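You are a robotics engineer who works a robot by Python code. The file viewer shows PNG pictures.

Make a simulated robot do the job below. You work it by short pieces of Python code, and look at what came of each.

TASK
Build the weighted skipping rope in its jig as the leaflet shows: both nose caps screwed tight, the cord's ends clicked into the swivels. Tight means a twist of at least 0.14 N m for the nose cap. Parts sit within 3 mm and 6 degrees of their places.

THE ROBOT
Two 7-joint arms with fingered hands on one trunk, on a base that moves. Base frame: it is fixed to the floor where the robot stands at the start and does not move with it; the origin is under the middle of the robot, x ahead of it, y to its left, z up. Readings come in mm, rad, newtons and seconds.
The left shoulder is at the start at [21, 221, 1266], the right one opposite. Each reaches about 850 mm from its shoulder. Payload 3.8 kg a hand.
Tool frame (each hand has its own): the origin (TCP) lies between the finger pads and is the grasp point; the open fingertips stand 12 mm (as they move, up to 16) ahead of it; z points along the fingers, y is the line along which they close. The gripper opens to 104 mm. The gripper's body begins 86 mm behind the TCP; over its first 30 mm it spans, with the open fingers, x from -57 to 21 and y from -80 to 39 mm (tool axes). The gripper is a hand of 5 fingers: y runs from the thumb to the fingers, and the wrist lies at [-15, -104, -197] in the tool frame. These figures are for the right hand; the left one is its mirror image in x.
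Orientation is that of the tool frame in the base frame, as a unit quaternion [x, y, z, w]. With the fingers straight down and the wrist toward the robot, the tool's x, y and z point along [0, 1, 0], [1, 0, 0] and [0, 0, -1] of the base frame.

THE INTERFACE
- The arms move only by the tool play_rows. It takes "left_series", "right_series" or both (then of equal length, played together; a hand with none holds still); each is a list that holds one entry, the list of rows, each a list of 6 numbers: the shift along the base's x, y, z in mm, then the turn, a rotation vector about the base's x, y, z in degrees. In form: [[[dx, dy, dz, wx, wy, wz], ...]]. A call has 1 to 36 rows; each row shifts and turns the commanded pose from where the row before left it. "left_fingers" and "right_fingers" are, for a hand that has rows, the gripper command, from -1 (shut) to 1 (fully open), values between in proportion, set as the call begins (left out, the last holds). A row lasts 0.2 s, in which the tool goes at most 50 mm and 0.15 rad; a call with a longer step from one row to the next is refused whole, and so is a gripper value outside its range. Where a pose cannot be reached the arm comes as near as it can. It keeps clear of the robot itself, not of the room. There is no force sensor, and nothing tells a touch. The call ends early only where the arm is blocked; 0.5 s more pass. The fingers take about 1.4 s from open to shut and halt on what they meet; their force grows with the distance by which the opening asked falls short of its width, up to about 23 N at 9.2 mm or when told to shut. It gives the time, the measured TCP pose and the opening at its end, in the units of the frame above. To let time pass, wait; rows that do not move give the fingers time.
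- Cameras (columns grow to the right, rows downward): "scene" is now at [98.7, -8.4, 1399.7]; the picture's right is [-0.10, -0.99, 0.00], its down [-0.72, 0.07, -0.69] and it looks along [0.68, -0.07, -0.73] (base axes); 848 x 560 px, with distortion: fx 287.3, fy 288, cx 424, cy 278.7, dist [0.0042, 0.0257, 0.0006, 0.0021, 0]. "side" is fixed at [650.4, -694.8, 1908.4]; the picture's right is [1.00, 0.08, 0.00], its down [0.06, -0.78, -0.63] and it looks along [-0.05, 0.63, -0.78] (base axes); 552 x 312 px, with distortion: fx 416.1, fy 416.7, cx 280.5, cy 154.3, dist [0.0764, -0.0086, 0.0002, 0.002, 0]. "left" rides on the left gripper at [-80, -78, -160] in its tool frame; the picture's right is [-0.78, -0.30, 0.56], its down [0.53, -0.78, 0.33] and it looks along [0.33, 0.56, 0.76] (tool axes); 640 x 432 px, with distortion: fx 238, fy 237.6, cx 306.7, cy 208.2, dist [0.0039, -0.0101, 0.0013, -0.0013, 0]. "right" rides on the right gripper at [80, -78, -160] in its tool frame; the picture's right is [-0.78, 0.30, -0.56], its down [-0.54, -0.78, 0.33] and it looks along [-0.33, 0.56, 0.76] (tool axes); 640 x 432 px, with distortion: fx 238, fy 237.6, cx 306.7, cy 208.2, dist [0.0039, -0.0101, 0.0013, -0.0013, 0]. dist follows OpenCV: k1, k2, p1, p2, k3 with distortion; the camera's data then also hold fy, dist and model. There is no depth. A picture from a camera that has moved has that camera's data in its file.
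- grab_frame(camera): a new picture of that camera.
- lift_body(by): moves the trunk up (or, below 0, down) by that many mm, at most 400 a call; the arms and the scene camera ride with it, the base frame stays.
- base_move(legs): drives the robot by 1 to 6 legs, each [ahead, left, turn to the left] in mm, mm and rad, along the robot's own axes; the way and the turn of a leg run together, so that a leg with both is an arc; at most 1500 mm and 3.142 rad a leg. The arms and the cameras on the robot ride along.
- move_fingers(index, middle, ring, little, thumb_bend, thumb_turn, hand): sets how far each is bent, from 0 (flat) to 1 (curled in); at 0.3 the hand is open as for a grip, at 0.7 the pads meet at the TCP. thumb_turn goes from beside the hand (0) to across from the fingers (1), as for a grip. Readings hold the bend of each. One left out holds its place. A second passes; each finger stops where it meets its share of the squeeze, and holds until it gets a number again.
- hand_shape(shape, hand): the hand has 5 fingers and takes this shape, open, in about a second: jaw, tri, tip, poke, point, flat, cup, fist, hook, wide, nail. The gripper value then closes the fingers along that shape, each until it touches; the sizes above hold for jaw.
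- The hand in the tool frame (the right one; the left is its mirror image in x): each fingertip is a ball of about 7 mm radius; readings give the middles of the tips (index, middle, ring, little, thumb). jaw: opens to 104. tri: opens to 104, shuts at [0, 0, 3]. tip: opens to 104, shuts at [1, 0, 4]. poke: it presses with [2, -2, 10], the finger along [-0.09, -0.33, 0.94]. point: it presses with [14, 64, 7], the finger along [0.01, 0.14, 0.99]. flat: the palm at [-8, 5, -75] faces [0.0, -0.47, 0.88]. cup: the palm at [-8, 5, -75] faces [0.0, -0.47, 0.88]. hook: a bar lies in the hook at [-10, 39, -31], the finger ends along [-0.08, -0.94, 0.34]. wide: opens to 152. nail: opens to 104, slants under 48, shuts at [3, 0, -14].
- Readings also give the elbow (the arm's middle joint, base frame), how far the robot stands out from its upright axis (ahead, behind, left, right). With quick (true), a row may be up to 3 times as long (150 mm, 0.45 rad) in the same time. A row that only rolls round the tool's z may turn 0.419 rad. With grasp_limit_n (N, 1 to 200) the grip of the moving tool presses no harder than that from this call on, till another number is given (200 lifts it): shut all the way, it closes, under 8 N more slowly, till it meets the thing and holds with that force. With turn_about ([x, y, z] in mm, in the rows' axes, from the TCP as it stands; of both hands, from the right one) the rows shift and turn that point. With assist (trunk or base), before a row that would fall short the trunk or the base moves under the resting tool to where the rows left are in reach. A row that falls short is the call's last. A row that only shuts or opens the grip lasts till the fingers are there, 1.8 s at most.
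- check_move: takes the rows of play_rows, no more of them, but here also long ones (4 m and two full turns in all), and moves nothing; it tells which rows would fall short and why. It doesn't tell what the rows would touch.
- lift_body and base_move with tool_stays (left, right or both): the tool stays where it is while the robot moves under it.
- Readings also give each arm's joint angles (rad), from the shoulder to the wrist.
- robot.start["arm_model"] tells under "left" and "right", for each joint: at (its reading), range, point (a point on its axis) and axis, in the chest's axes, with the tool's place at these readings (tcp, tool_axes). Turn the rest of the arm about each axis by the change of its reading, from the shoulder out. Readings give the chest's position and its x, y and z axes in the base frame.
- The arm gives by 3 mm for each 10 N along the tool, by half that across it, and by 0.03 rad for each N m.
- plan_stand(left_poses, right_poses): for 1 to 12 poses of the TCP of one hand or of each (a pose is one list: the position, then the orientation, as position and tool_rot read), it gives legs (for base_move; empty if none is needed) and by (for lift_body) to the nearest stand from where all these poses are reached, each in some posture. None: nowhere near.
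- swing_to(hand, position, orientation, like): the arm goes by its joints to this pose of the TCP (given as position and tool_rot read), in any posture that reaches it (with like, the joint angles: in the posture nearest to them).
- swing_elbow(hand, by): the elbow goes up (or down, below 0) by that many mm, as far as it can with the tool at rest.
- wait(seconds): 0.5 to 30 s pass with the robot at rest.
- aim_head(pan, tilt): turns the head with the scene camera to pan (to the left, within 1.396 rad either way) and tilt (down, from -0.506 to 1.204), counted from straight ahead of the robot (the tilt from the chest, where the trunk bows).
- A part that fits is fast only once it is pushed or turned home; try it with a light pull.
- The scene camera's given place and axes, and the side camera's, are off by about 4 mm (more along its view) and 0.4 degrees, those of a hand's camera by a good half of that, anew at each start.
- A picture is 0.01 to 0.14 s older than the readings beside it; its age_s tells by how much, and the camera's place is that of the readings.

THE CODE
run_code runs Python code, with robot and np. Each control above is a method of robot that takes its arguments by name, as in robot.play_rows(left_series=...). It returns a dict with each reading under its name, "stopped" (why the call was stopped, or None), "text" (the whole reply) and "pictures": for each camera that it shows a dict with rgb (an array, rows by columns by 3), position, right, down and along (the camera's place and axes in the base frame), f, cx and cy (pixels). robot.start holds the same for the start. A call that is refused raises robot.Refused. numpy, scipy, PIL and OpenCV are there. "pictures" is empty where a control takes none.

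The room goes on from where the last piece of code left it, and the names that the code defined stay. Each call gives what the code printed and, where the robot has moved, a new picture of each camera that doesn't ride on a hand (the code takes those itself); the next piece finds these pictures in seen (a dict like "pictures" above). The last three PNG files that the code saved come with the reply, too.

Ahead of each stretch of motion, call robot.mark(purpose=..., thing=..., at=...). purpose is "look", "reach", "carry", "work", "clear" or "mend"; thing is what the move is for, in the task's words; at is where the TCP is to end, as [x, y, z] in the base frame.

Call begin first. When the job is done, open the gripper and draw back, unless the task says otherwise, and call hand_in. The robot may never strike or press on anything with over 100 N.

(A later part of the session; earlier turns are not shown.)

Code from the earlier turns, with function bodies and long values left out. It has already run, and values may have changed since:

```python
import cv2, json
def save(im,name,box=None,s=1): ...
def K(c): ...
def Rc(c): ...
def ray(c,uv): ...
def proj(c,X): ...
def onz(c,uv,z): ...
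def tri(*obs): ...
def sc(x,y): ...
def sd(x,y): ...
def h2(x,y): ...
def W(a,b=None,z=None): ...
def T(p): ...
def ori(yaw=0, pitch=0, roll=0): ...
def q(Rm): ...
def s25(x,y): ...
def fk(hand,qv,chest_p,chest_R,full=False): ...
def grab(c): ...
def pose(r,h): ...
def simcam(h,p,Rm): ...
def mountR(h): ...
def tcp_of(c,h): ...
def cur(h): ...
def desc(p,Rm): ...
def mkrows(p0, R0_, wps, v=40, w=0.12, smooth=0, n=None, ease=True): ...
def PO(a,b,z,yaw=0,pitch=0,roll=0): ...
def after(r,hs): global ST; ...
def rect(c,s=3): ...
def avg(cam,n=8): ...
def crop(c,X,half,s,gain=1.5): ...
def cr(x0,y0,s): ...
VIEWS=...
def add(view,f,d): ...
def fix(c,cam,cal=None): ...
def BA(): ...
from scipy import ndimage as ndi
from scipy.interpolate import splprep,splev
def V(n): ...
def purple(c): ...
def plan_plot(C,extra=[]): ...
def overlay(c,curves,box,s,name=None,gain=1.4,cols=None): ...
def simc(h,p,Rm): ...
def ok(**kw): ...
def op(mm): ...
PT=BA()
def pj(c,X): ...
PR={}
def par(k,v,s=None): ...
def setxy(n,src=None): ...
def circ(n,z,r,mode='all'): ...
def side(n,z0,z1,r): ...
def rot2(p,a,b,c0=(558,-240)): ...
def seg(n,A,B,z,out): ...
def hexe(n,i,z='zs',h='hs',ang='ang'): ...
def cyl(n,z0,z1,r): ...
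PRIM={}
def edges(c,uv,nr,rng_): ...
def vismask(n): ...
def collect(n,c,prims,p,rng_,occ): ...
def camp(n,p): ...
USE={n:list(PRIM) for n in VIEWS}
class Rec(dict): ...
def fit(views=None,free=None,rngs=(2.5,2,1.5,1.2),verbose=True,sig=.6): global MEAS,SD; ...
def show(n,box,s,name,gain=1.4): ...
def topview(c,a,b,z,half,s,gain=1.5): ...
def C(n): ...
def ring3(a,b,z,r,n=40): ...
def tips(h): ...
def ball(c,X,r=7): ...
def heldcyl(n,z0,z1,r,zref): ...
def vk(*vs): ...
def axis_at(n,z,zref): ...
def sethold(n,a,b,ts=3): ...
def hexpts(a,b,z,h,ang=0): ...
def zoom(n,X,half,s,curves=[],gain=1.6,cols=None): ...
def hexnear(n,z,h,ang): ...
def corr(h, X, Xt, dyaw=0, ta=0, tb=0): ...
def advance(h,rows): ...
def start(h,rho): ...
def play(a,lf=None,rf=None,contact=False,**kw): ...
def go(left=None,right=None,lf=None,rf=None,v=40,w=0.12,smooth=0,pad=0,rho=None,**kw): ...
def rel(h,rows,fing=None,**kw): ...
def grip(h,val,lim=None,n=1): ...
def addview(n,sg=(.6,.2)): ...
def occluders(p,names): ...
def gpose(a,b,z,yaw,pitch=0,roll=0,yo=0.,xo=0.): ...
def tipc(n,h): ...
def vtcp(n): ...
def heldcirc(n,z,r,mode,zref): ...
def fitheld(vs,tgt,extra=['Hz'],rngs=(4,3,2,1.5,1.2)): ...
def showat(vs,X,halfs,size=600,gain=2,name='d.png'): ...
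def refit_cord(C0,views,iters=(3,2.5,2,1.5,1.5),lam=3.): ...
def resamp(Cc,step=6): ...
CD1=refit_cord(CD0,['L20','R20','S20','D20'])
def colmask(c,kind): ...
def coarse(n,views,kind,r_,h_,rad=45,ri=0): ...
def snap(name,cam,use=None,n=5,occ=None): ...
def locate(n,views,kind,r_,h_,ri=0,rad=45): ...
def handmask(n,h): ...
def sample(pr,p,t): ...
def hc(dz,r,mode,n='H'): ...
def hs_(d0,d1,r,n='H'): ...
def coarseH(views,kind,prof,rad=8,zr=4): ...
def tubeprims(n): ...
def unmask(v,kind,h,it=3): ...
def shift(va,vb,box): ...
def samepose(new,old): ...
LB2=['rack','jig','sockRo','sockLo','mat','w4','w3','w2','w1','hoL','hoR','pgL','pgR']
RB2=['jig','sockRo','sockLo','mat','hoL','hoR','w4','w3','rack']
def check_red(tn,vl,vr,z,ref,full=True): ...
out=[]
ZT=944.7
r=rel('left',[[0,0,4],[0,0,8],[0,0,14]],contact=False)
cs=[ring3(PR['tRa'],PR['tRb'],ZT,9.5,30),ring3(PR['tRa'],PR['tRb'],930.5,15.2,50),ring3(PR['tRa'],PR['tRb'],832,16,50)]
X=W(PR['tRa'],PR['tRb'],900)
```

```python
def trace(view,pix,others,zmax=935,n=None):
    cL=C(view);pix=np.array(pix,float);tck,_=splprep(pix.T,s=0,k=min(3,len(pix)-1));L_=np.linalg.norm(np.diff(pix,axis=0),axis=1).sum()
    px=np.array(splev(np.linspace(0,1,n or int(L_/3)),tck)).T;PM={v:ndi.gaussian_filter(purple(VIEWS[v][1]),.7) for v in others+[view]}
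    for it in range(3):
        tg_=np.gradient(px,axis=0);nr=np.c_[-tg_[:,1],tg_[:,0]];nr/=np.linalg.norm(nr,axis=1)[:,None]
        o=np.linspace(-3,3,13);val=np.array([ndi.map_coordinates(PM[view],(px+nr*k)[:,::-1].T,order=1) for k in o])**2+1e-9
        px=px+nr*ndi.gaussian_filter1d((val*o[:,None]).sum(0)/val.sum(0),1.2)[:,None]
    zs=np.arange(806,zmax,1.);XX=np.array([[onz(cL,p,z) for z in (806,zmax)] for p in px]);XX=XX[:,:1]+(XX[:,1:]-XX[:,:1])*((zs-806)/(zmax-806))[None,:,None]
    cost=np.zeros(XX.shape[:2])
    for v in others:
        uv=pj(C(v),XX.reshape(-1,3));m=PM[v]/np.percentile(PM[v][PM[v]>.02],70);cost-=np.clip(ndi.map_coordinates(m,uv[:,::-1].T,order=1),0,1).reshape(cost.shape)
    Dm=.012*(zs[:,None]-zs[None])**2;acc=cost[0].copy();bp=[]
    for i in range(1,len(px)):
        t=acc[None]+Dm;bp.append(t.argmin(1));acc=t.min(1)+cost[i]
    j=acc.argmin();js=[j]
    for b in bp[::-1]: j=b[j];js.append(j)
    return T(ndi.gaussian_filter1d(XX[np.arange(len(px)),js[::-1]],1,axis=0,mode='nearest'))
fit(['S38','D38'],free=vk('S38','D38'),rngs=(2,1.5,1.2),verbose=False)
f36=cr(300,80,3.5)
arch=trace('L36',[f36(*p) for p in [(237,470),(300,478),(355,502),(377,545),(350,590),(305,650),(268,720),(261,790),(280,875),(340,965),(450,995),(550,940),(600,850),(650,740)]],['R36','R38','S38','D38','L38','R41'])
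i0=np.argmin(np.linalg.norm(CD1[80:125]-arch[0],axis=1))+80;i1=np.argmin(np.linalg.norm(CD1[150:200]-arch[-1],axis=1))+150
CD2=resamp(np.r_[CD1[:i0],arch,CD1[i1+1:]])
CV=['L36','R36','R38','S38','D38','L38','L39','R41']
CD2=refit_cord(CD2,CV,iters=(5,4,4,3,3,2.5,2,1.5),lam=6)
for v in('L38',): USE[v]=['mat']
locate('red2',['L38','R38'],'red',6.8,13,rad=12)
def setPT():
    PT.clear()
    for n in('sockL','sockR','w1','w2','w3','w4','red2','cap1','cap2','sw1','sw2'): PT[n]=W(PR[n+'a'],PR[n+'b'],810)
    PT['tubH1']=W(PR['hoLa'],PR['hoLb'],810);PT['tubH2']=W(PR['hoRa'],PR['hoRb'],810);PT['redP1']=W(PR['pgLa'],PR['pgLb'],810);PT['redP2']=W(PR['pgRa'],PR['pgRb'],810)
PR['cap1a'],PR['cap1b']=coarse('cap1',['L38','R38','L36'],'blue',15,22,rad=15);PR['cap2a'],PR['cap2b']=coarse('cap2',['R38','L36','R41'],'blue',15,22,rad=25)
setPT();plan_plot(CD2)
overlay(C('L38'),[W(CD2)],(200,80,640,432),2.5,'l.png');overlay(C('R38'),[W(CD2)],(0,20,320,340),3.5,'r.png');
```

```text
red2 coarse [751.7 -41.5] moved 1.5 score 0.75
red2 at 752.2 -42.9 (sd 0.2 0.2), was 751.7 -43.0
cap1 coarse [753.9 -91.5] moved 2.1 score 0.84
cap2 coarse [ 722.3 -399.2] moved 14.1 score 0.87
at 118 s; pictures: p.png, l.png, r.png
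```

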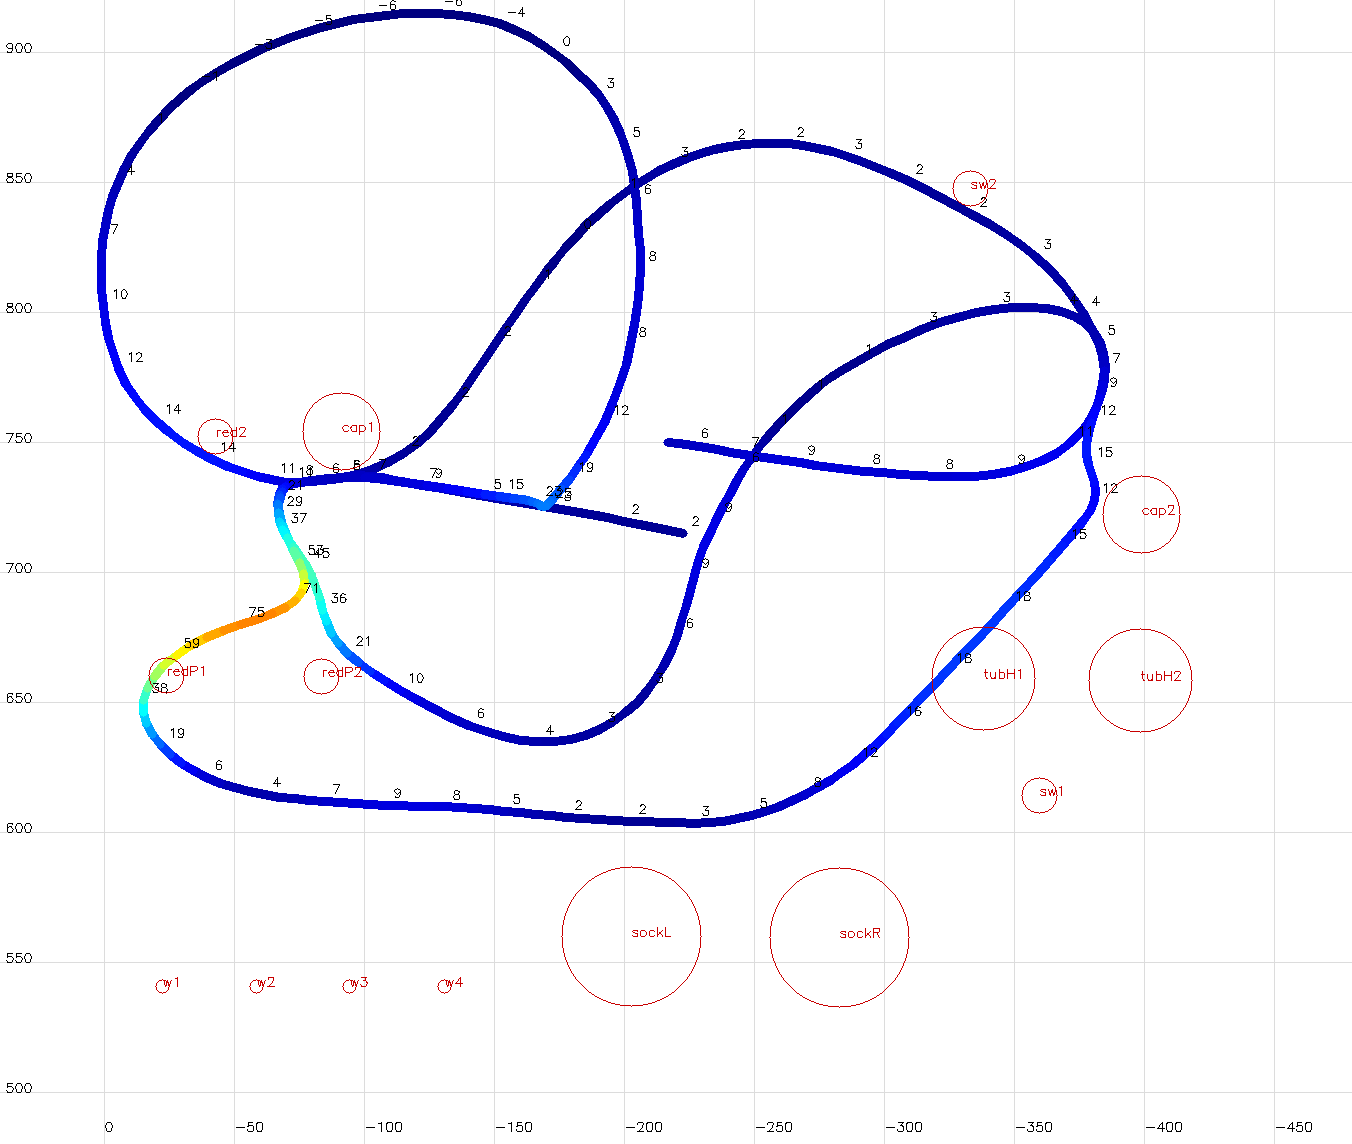

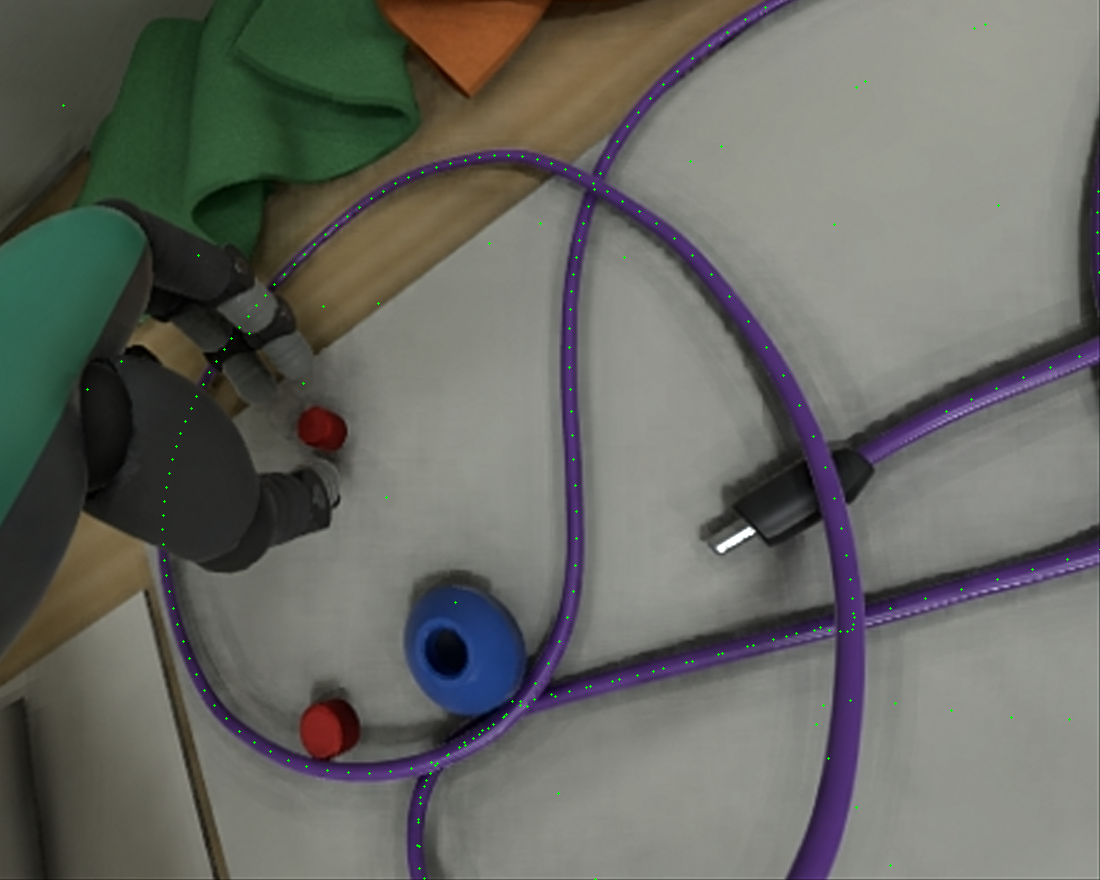

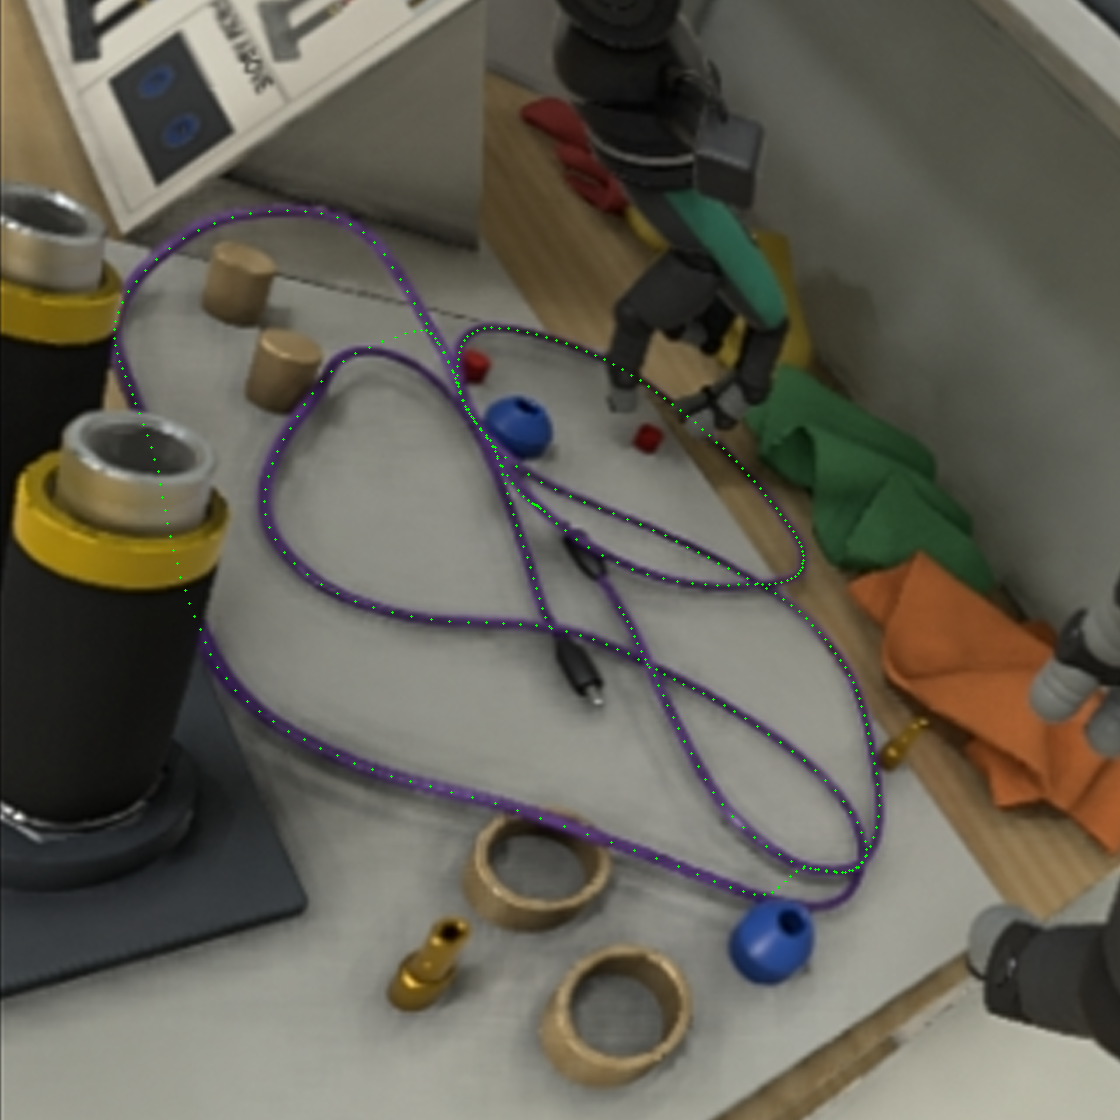

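```python
ra,rb=PR['red2a'],PR['red2b']
def thumb_pose(a,b,z,yaw,ty=20): Rm=ori(yaw);return (W(a,b,z)+Rm@np.array([0,ty,0]),Rm)
tg=thumb_pose(753,-64,850,30)
robot.mark(purpose='reach',thing='second red buffer',at=W(ra,rb,822).tolist())
r=go(left=[PO(610,-225,990,-32),PO(735,-90,940,18),PO(*T(tg[0])[:2],890,30),tg],v=35,w=.14)
snap('L47','left',['mat','pgL','pgR','hoL']);snap('R47','right',RB2+['tLt','tRt']);samepose('R47','R46')
locate('red2',['L47','R47'],'red',6.8,13,rad=35);print(desc(*vtcp('L47')),r['left_fingertips'])
p,Rm=vtcp('L47');tp=np.array(r['left_fingertips'])[[0,1,4]]@Rm.T+p;print(T(tp).round(1))
cs=[ring3(*T(x)[:2],PR['zm']+9,7,20) for x in tp]
overlay(C('L47'),cs+[ring3(PR['red2a'],PR['red2b'],821.4,7,20)],(220,130,460,370),4,'l.png',1.6);save(np.clip(VIEWS['R47'][1]['rgb']*1.3,0,255),'r.png',(0,0,320,300),3)
```

```text
left 63 cam-tcp [769.6 -53.3 849.5  29.9  -0.3   0.1] read [768.8 -52.1 850.3  29.8  -0.2   0.2] open 24.4 q [0.635, 0.223, -0.656, 1.295, -0.052, -1.365, 1.094] elbow [ 382.   67. 1041.]
   err [-0.7  0.7 -0.5] [-0.   0.3 -0.1]
red2 coarse [753.2 -41.9] moved 1.4 score 0.24
red2 at 751.7 -43.1 (sd 0.9 1.6), was 752.2 -42.9
[769.5 -53.2 849.1  29.9  -0.3   0.1] [[-9.3, 19.0, 4.1], [8.3, 19.0, 4.2], [25.2, -7.1, -55.1], [36.9, -9.2, -61.9], [0.3, -20.3, 3.0]]
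[[790.5 -51.7 844.9]
 [781.8 -36.5 844.8]
 [751.7 -63.  846.2]]
at 121 s; pictures: scene, side, l.png, r.png
```

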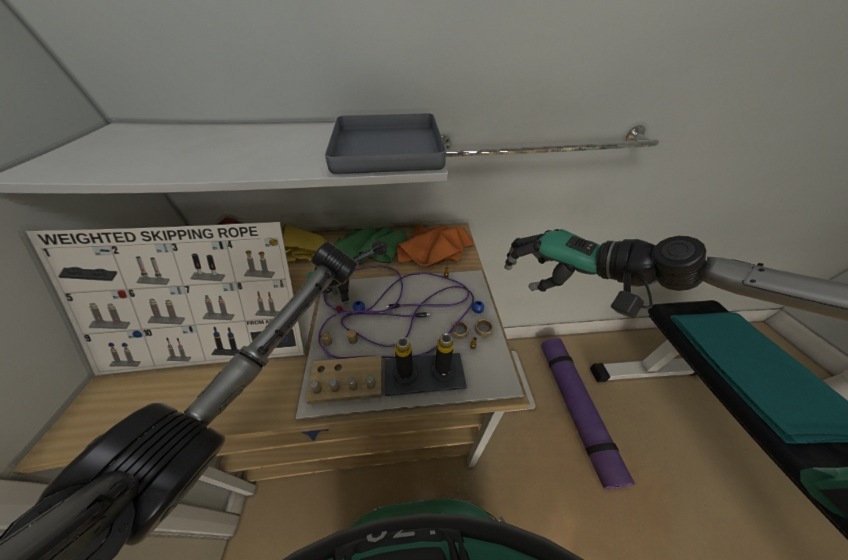

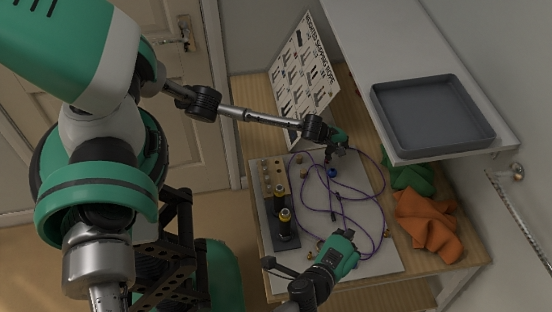

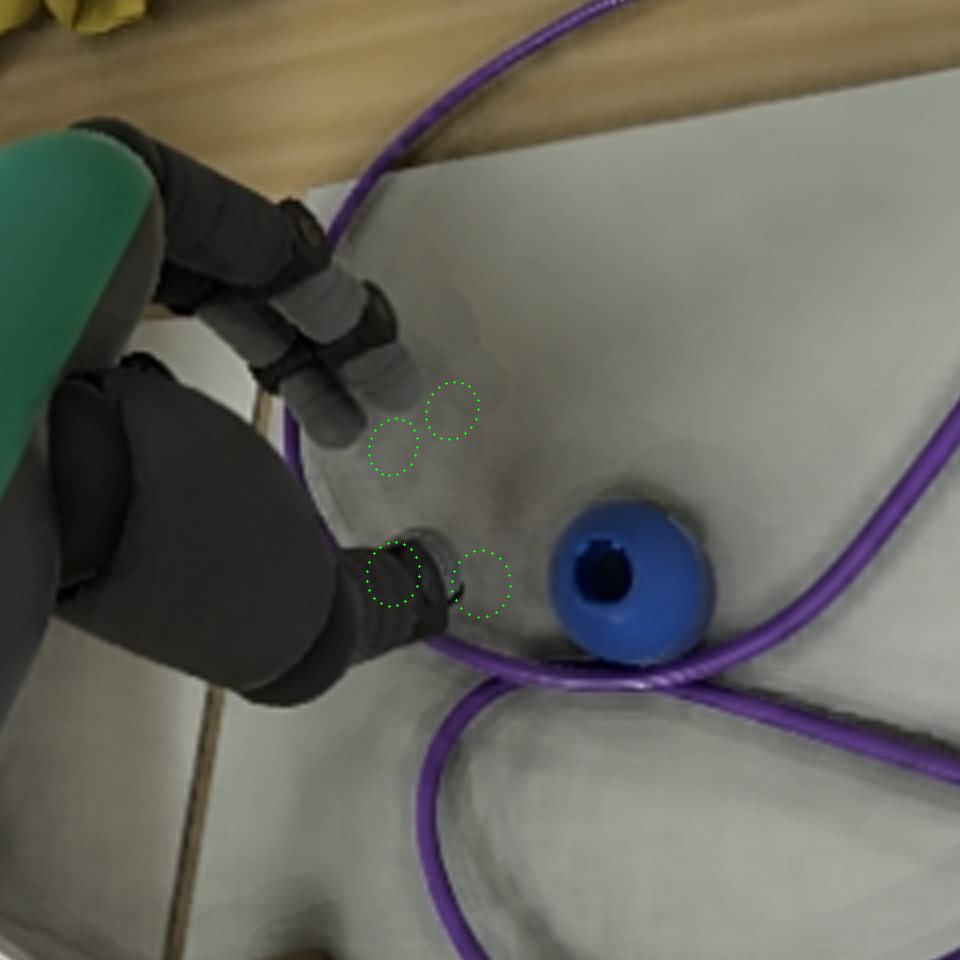

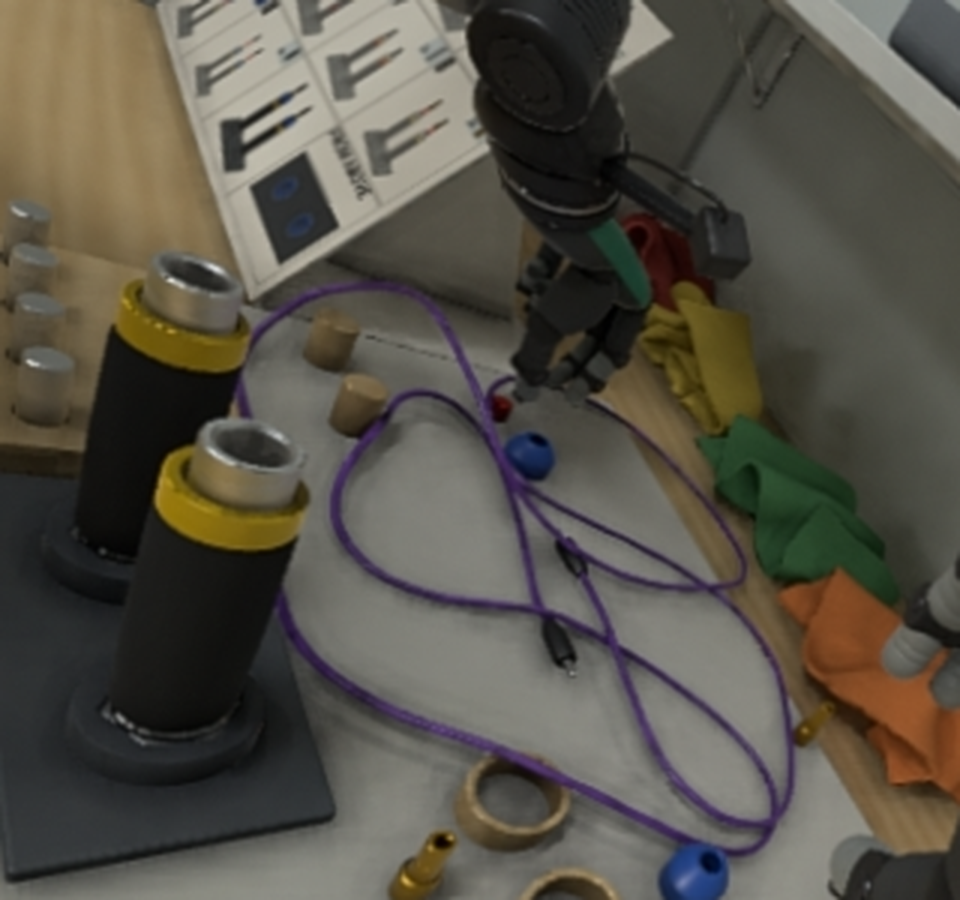

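```python
ra,rb=752.2,-42.9;PR['red2a'],PR['red2b']=ra,rb
wp=[thumb_pose(753,-64,822.6,30),thumb_pose(743,-62.5,822.6,30),gpose(ra,rb,822.6,30,yo=0)]
r=go(left=wp,v=7,contact=True)
snap('L48','left',['mat','pgL','pgR','hoL']);snap('R48','right',RB2+['tLt','tRt']);samepose('R48','R47');unmask('L48','red','left')
locate('red2',['L48'],'red',6.8,13,rad=12);p,Rm=vtcp('L48');e=Rm.T@(W(PR['red2a'],PR['red2b'],817)-p);print(desc(p,Rm),e.round(1))
showat(['L48'],[PR['red2a'],PR['red2b'],815],[70],size=900,gain=1.6)
```

```text
left 64 cam-tcp [752.4 -42.4 823.3  29.8  -0.1   0.2] read [750.8 -40.5 823.5  29.8  -0.1   0.1] open 24.4 q [0.56, 0.258, -0.653, 1.33, -0.072, -1.321, 1.117] elbow [ 365.   77. 1031.]
   err [0.2 0.5 0.7] [ 0.1  0.2 -0.2]
red2 coarse [752.2 -41.4] moved 1.5 score 0.97
red2 at 751.6 -42.9 (sd 0.3 0.3), was 752.2 -42.9
[750.4 -41.9 823.9  30.   -0.3   0.4] [-1.4  0.6  6.9]
at 123 s; pictures: scene, side, d.png
```

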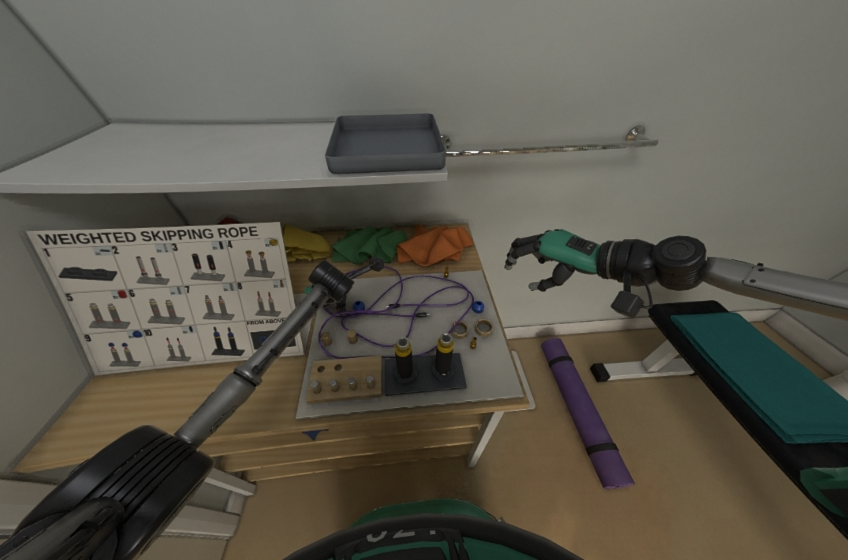

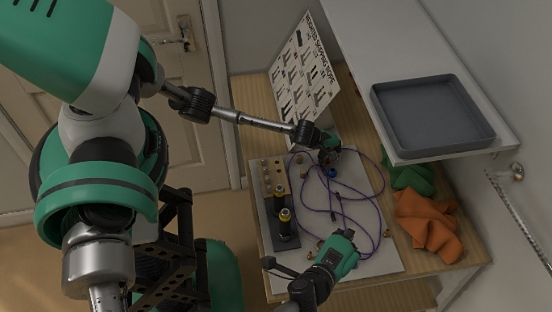

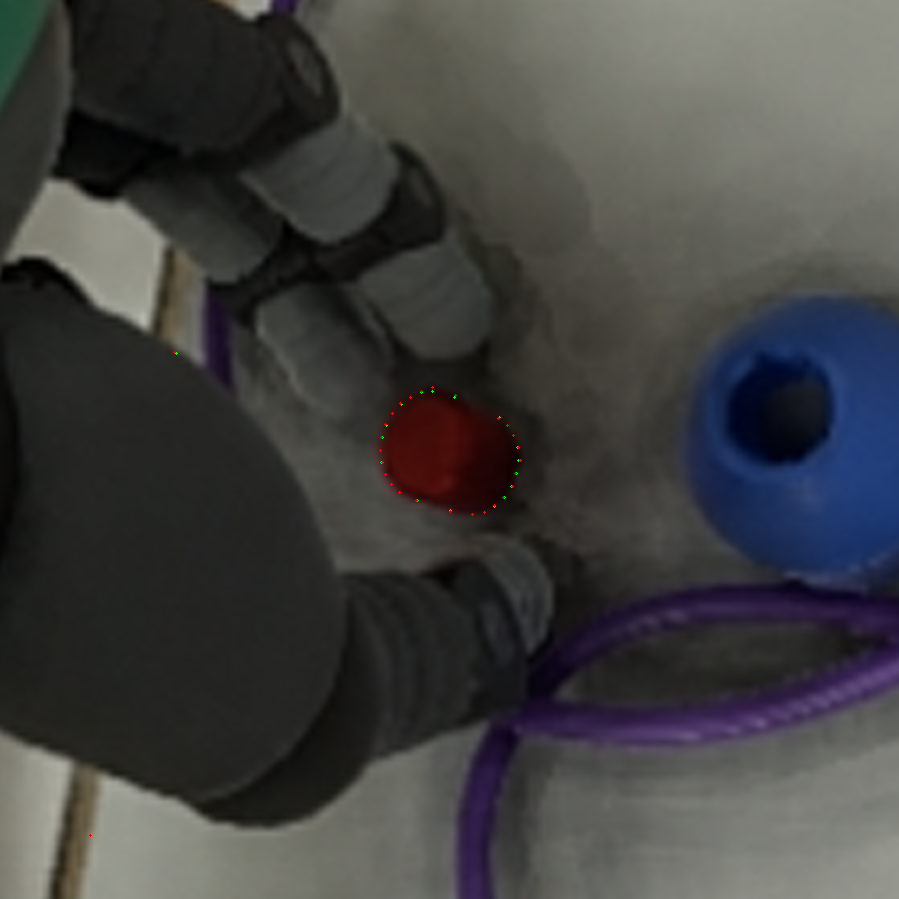

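```python
d=T(Rm@np.array([e[0],e[1],0]))*.7
r=rel('left',[[d[0],d[1],-.8]]+[[0,0,0]]*7,-1,contact=True,grasp_limit_n=6);print(r['left_fingertips'])
snap('L49','left',['mat']);a=zoom('L49',W(ra,rb,815),35,8,[],1.8)
assert 3<r['left_opening']<10
p,Rm=cur('left');a0,b0,z0=T(p);dzr=z0-PR['zm'];print(dzr)
tg=gpose(PR['tLa'],PR['tLb'],ZT+3+dzr,-45,yo=-.8,xo=-.8)
robot.mark(purpose='carry',thing='second red buffer into the left core',at=(tg[0]-[0,0,4]).tolist())
r=go(left=[PO(a0+1,b0,850,30),PO(745,-58,920,22),PO(640,-145,985,-20),PO(572,-195,985,-45),PO(*T(tg[0])[:2],975,-45),tg],v=30,w=.13);print(r['left_fingertips'])
check_red('tL','L50','R50',ZT+3,'R48')
save(np.hstack([a,zoom('L50',W(PR['Ha'],PR['Hb'],950),35,8,[],1.8)]),'c.png')
```

```text
left 65 cam-tcp [753.7 -44.3 822.6  29.8  -0.1   0.1] read [751.1 -43.1 822.6  29.8  -0.1   0.1] open 6.1 q [0.562, 0.255, -0.654, 1.328, -0.072, -1.321, 1.117] elbow [ 366.   74. 1032.]
   err [ 0.6 -0.7  0.8] [ 0.   0.2 -0.2]
[[-8.7, 9.3, 4.1], [9.4, 10.5, 4.0], [24.2, -6.0, -63.5], [36.5, -6.7, -67.8], [0.1, -12.5, 3.5]]
14.322329466172732
left 66 cam-tcp [ 560.2 -202.6  962.8  -45.3   -0.1    0.1] read [ 559.9 -201.8  964.3  -45.2   -0.     0. ] open 5.7 q [0.468, 0.482, -0.78, 2.173, 0.564, -1.419, 0.244] elbow [ 330.  137. 1031.]
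   err [-0.4  0.5  0.7] [ 0.1 -0.  -0.3]
[[-8.7, 9.3, 4.1], [7.9, 10.3, 4.2], [24.2, -3.8, -65.6], [37.2, -5.7, -69.9], [0.1, -12.5, 3.5]]
coarse [ 558.8 -203.1  948.7] 0.48
L50 308 mad 0.17 [-0.1  -0.5  -1.3   0.06  0.    0.04]
R50 202 mad 0.26 [-0.15  0.67 -0.53  0.   -0.06 -0.02]
Ha 559.2(0.4), Hb -203.0(0.5), Hta 0.8(3.3), Htb -1.0(3.0), Hz 948.0(0.4)
OFF -0.37 0.09 tilt 0.8 -1.0
above 3.2810548834871724 [ 559.5 -202.6  963.9  -45.3   -0.1    0.1]
at 128 s; pictures: scene, side, d.png, c.png
```

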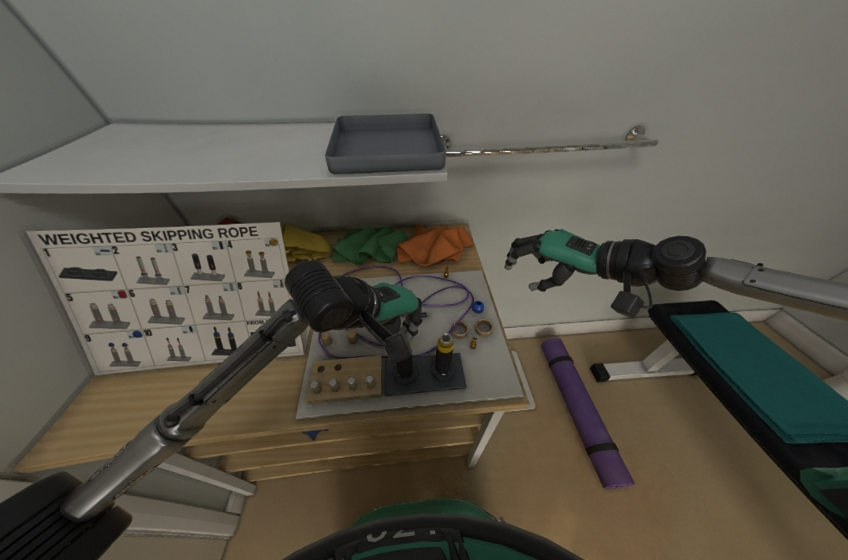

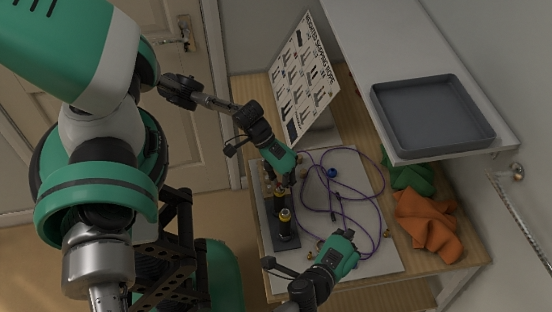

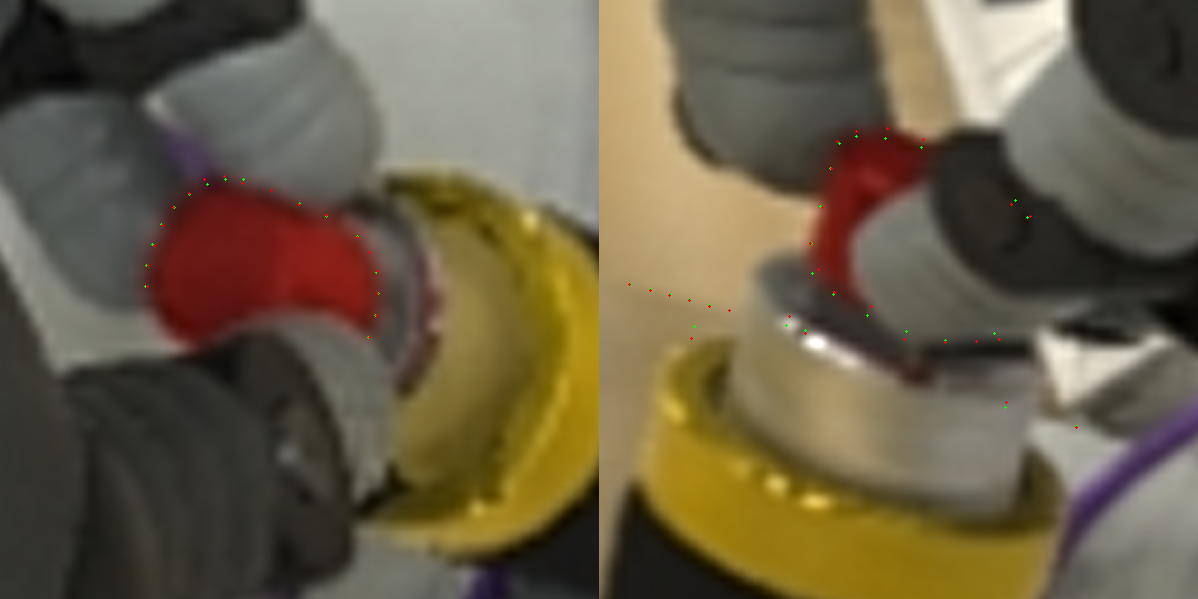

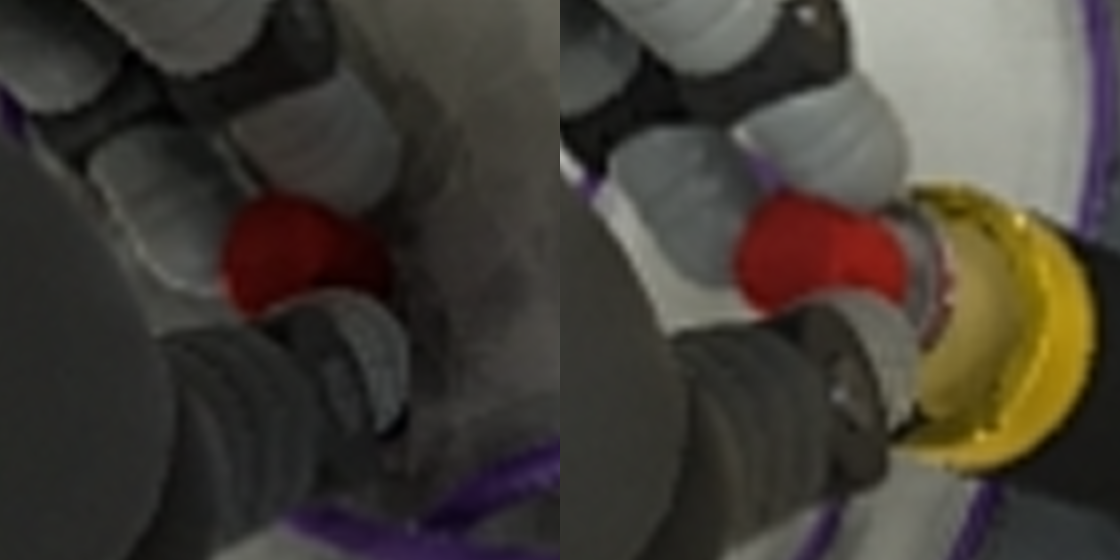

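```python
r=rel('left',[[.2,0,-2.4],[0,0,-2.3]],contact=True)
check_red('tL','L51','R51',ZT-1.4,'R50',full=False)
if np.hypot(PR['Ha']-PR['tLa'],PR['Hb']-PR['tLb'])<.95 and PR['Hz']<ZT+.3:
    robot.mark(purpose='clear',thing='second red buffer',at=W(560,-203,975).tolist())
    r=grip('left',op(24))
    snap('L52','left',LB2+['tRt']);snap('R52','right',RB2);samepose('R52','R51')
    X=W(PR['tLa'],PR['tLb'],944);save(np.hstack([zoom('L52',X,35,9,[],1.8),zoom('R52',X,35,9,[],1.8)]),'c.png')
```

```text
left 67 cam-tcp [ 560.2 -202.2  959.7  -45.2   -0.    -0. ] read [ 560.5 -201.   958.8  -45.2   -0.     0. ] open 5.6 q [0.461, 0.487, -0.78, 2.166, 0.56, -1.405, 0.241] elbow [ 327.  138. 1032.]
   err [-0.6  0.7  2.4] [-0.   0.  -0.2]
coarse [ 559.6 -202.3  943.3] 0.5
L51 305 mad 0.18 [-0.02  0.23  0.3   0.01  0.01 -0.04]
R51 191 mad 0.24 [-0.15  0.68 -0.49 -0.01 -0.06 -0.04]
Ha 559.5(1.0), Hb -202.3(0.8), Hta -0.2(4.8), Htb -0.3(3.9), Hz 944.4(0.6)
OFF -0.07 0.71 tilt -0.2 -0.3
above -0.32466929080419504 [ 560.4 -202.   959.5  -45.2   -0.    -0. ]
left 68 cam-tcp [ 560.2 -202.   959.6  -45.2   -0.    -0. ] read [ 560.3 -201.   958.7  -45.2   -0.     0. ] open 24.0 q [0.459, 0.487, -0.78, 2.168, 0.56, -1.405, 0.241] elbow [ 327.  138. 1032.]
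   err [-0.7  0.9  2.3] [ 0.   0.1 -0.2]
[[-8.7, 18.7, 3.9], [8.3, 20.8, 4.0], [25.8, -7.0, -56.8], [36.9, -8.9, -63.8], [0.5, -19.4, 2.8]]
at 130 s; pictures: scene, side, d.png, c.png
```

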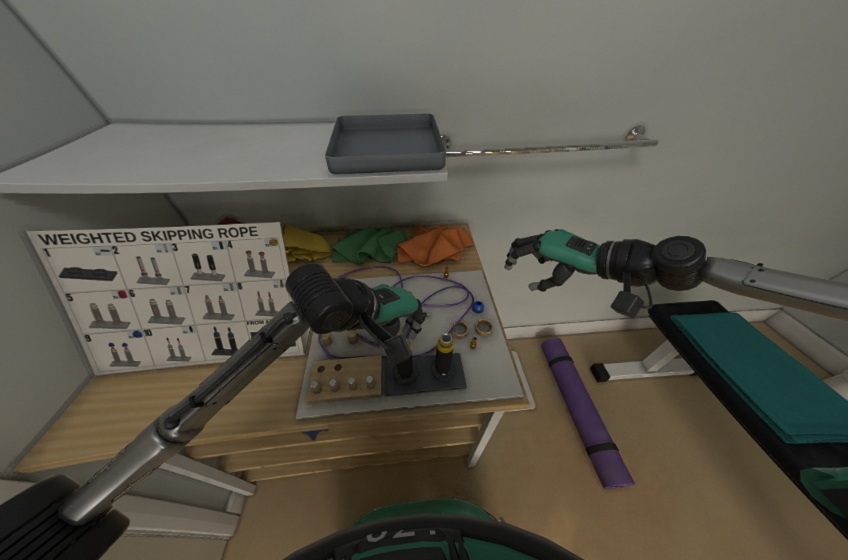

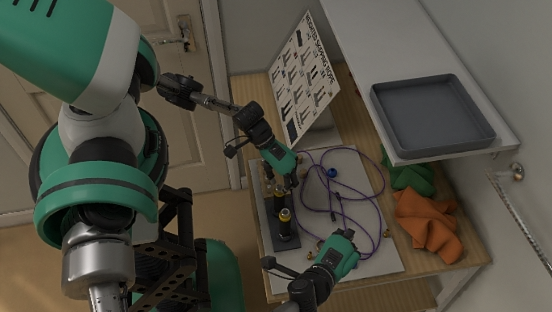

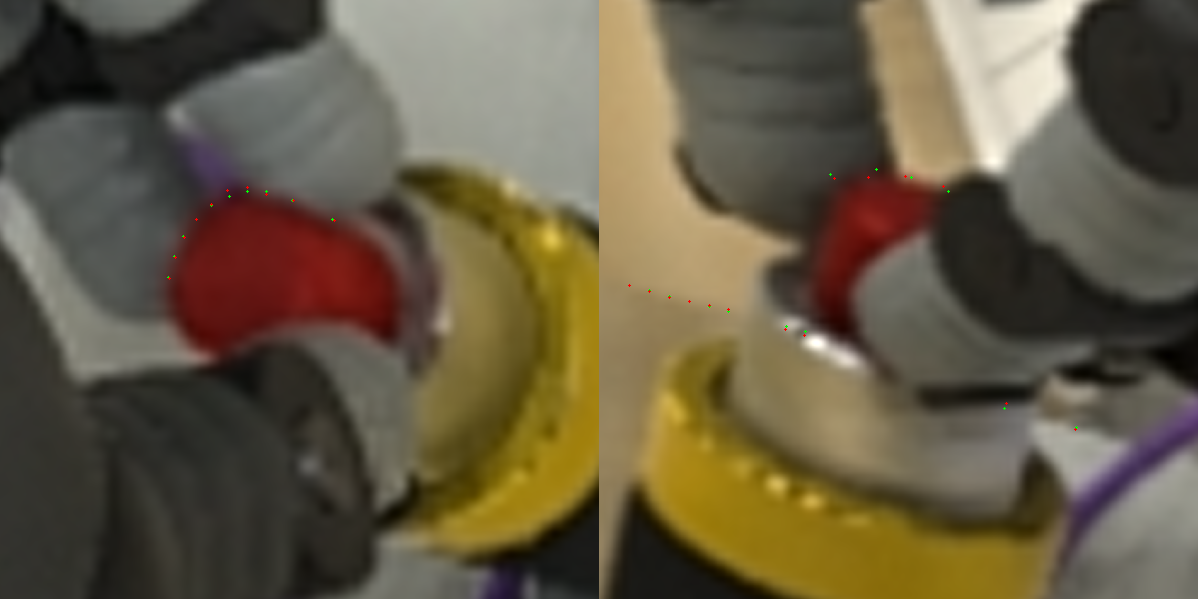

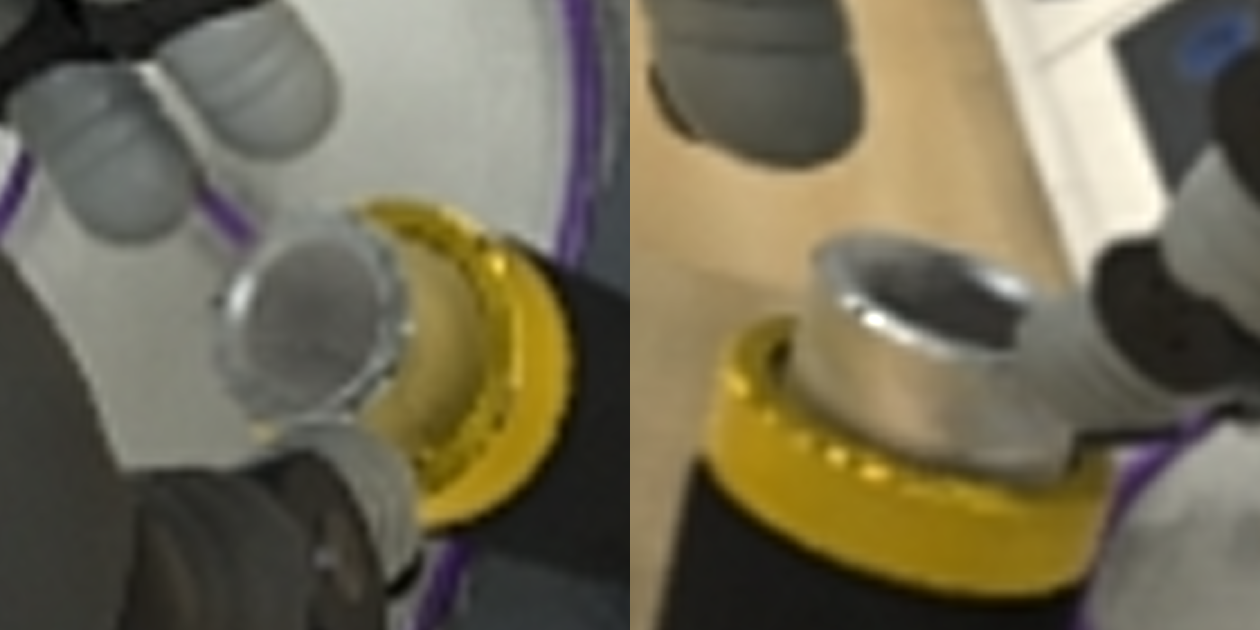

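```python
WY=-45
def others(n): return [k for k in WLEFT if k!=n]
WLEFT=['w1','w2','w3','w4']
def LBw(n=None): return [k for k in LB2 if not(k[0]=='w' and (k not in WLEFT or k==n))]
def RBw(n=None): return [k for k in RB2 if not(k[0]=='w' and (k not in WLEFT or k==n))]
CNT=[60]
def nv():
    CNT[0]+=1;return 'L%d'%CNT[0],'R%d'%CNT[0]
RREF=['R52']
def look(n=None,extraL=[],extraR=[]):
    vl,vr=nv();snap(vl,'left',LBw(n)+extraL);snap(vr,'right',RBw(n)+extraR);samepose(vr,RREF[0]);fit([vl,vr],free=vk(vl,vr),rngs=(2.5,1.5,1.2),verbose=False);RREF[0]=vr;return vl,vr
def reach_w(n,label):
    a,b=PR[n+'a'],PR[n+'b'];p,Rm=cur('left');a0,b0,z0=T(p)
    tg=gpose(a,b,875,WY,yo=0)
    robot.mark(purpose='reach',thing=label,at=(tg[0]-[0,0,26]).tolist())
    wp=[PO(a0,b0,max(z0+6,972),WY)]+([PO(a0-8,-215,985,WY)] if b0<-240 else [])+[PO(a+2,min(b,-131)-5,965,WY),PO(a,b,915,WY),tg]
    r=go(left=wp,v=32,lf=op(26))
    vl,vr=look(n);USE[vl].append(n);old=PR[n+'a'],PR[n+'b']
    fit([vl],free=[n+'a',n+'b'],rngs=(2,1.5,1.2),verbose=False);print(n,np.round([PR[n+'a']-old[0],PR[n+'b']-old[1]],2),desc(*vtcp(vl)))
    showat([vl],[a,b,845],[60],gain=1.5);return vl
vl=reach_w('w4','first weight')
```

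```text
left 69 cam-tcp [ 538.9 -129.8  874.9  -45.2   -0.    -0. ] read [ 539.2 -129.2  875.7  -45.2   -0.     0. ] open 25.2 q [0.199, 0.738, -0.703, 2.173, 0.586, -1.089, 0.131] elbow [ 257.  200. 1044.]
   err [-1.8  1.2 -0.1] [-0.   0.  -0.2]
w4 [1.35 0.7 ] [ 539.8 -129.8  876.1  -45.2    0.     0.1]
at 132 s; pictures: scene, side, d.png
```

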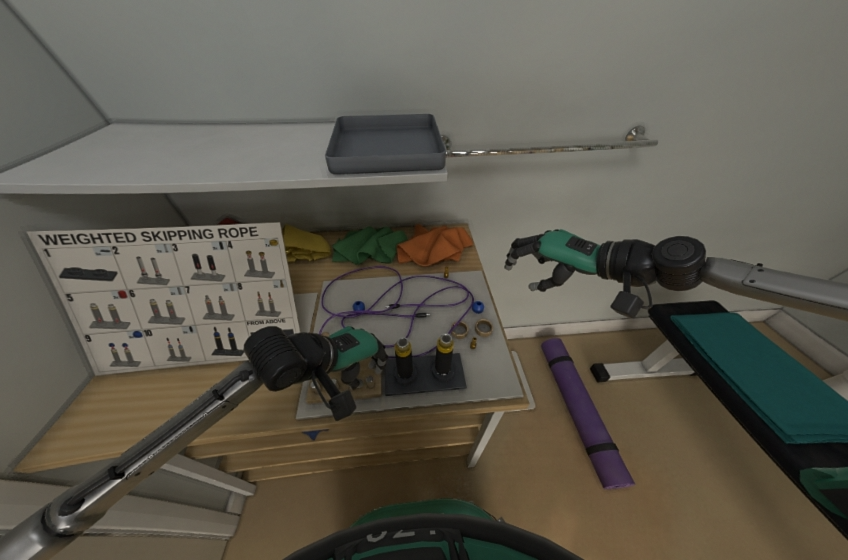

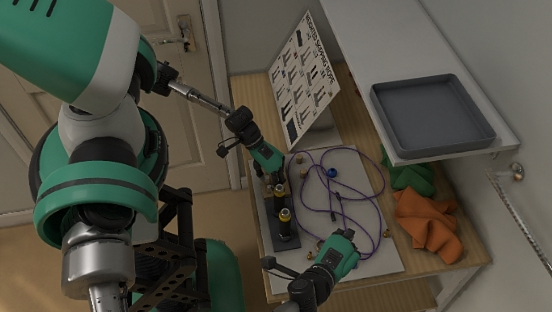

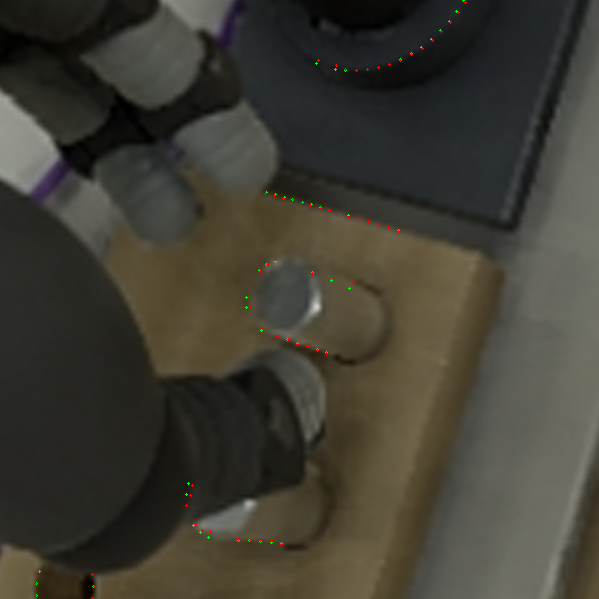

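```python
PR['w4a'],PR['w4b']=540.7,-130.8
WGTH=[hc(1.0,6.5,'near'),hs_(2,30,6.5)]
def pick_w(n,tn,label):
    a,b=PR[n+'a'],PR[n+'b']
    r=go(left=[gpose(a,b,848.5,WY,yo=0)],v=12,contact=True)
    r=grip('left',-1,9,5)
    assert 2<r['left_opening']<11
    WLEFT.remove(n)
    p,Rm=cur('left');a0,b0,z0=T(p);dz=z0-PR['zm'];print('dz',dz)
    tg=gpose(PR[tn+'a'],PR[tn+'b'],ZT+3.5+dz,WY,yo=-.8,xo=-.5);at,bt,zt_=T(tg[0])
    robot.mark(purpose='carry',thing=label,at=(tg[0]-[0,0,26]).tolist())
    wp=[PO(a0,b0,z0+25,WY),PO(a0+2,min(b0,-125)+3,965,WY),PO(a0+8,-160,zt_+16,WY),PO(at,bt+12,zt_+18,WY),PO(at,bt,zt_+10,WY),tg]
    r=go(left=wp,v=27);print(r['left_fingertips']);return dz
def check_w(tn,z,full=True,a0=0,b0=0):
    vl,vr=look(None,['tLt' if tn=='tR' else 'tRt'],['tRt']*(tn=='tL'))
    sethold('H',PR[tn+'a']+a0,PR[tn+'b']+b0,4);par('Hz',z,1.5);PRIM['H']=WGTH if full else [hs_(ZT-z+3,30,6.5)]
    fitheld([vl,vr],tn,extra=['Hz']*full,rngs=(3,2.5,2,1.5,1.2));print('above',PR['Hz']-ZT,desc(*vtcp(vl)));showat([vl,vr],[PR['Ha'],PR['Hb'],960],[36,42],gain=1.8);return vl,vr
dzw=pick_w('w4','tR','first weight into the right core')
vl,vr=check_w('tR',ZT+3.5)
```

```text
left 70 cam-tcp [ 540.3 -130.6  849.3  -45.3   -0.    -0.1] read [ 539.8 -129.6  849.8  -45.2   -0.     0. ] open 25.2 q [0.175, 0.723, -0.728, 2.11, 0.557, -1.025, 0.112] elbow [ 253.  199. 1040.]
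   err [-0.4  0.2  0.8] [-0.   0.1 -0.3]
left 71 cam-tcp [ 540.4 -130.5  849.4  -45.3   -0.    -0.1] read [ 539.8 -129.6  849.8  -45.2   -0.     0. ] open 5.2 q [0.175, 0.723, -0.728, 2.112, 0.555, -1.025, 0.112] elbow [ 253.  199. 1040.]
   err [-0.3  0.3  0.9] [-0.   0.1 -0.3]
[[-9.2, 7.8, 4.5], [8.9, 8.8, 3.7], [24.5, -6.4, -64.1], [36.5, -6.5, -68.2], [0.2, -13.2, 3.4]]
dz 41.13202289636047
left 72 cam-tcp [ 560.7 -282.8  990.6  -45.2    0.    -0. ] read [ 558.9 -281.4  990.1  -45.2   -0.1    0.1] open 7.4 q [0.642, 0.262, -0.934, 2.042, 0.487, -1.51, 0.375] elbow [ 380.   74. 1040.]
   err [-0.1  0.6  1.3] [-0.  -0.  -0.2]
[[-9.2, 7.8, 4.5], [8.9, 8.8, 3.7], [24.8, -4.3, -66.0], [36.6, -5.7, -70.9], [0.5, -11.7, 2.4]]
L62 196 mad 0.19 [ 0.09 -0.08 -0.03  0.22  0.02 -0.02]
R62 173 mad 0.28 [-0.15  0.71 -0.61 -0.03 -0.04 -0.04]
Ha 558.5(0.4), Hb -282.5(0.5), Hta 0.6(1.6), Htb -0.1(2.4), Hz 949.0(0.4)
OFF -1.37 0.65 tilt 0.6 -0.1
above 4.25437903610225 [ 560.4 -282.1  990.5  -45.1   -0.1    0.1]
at 139 s; pictures: scene, side, d.png
```

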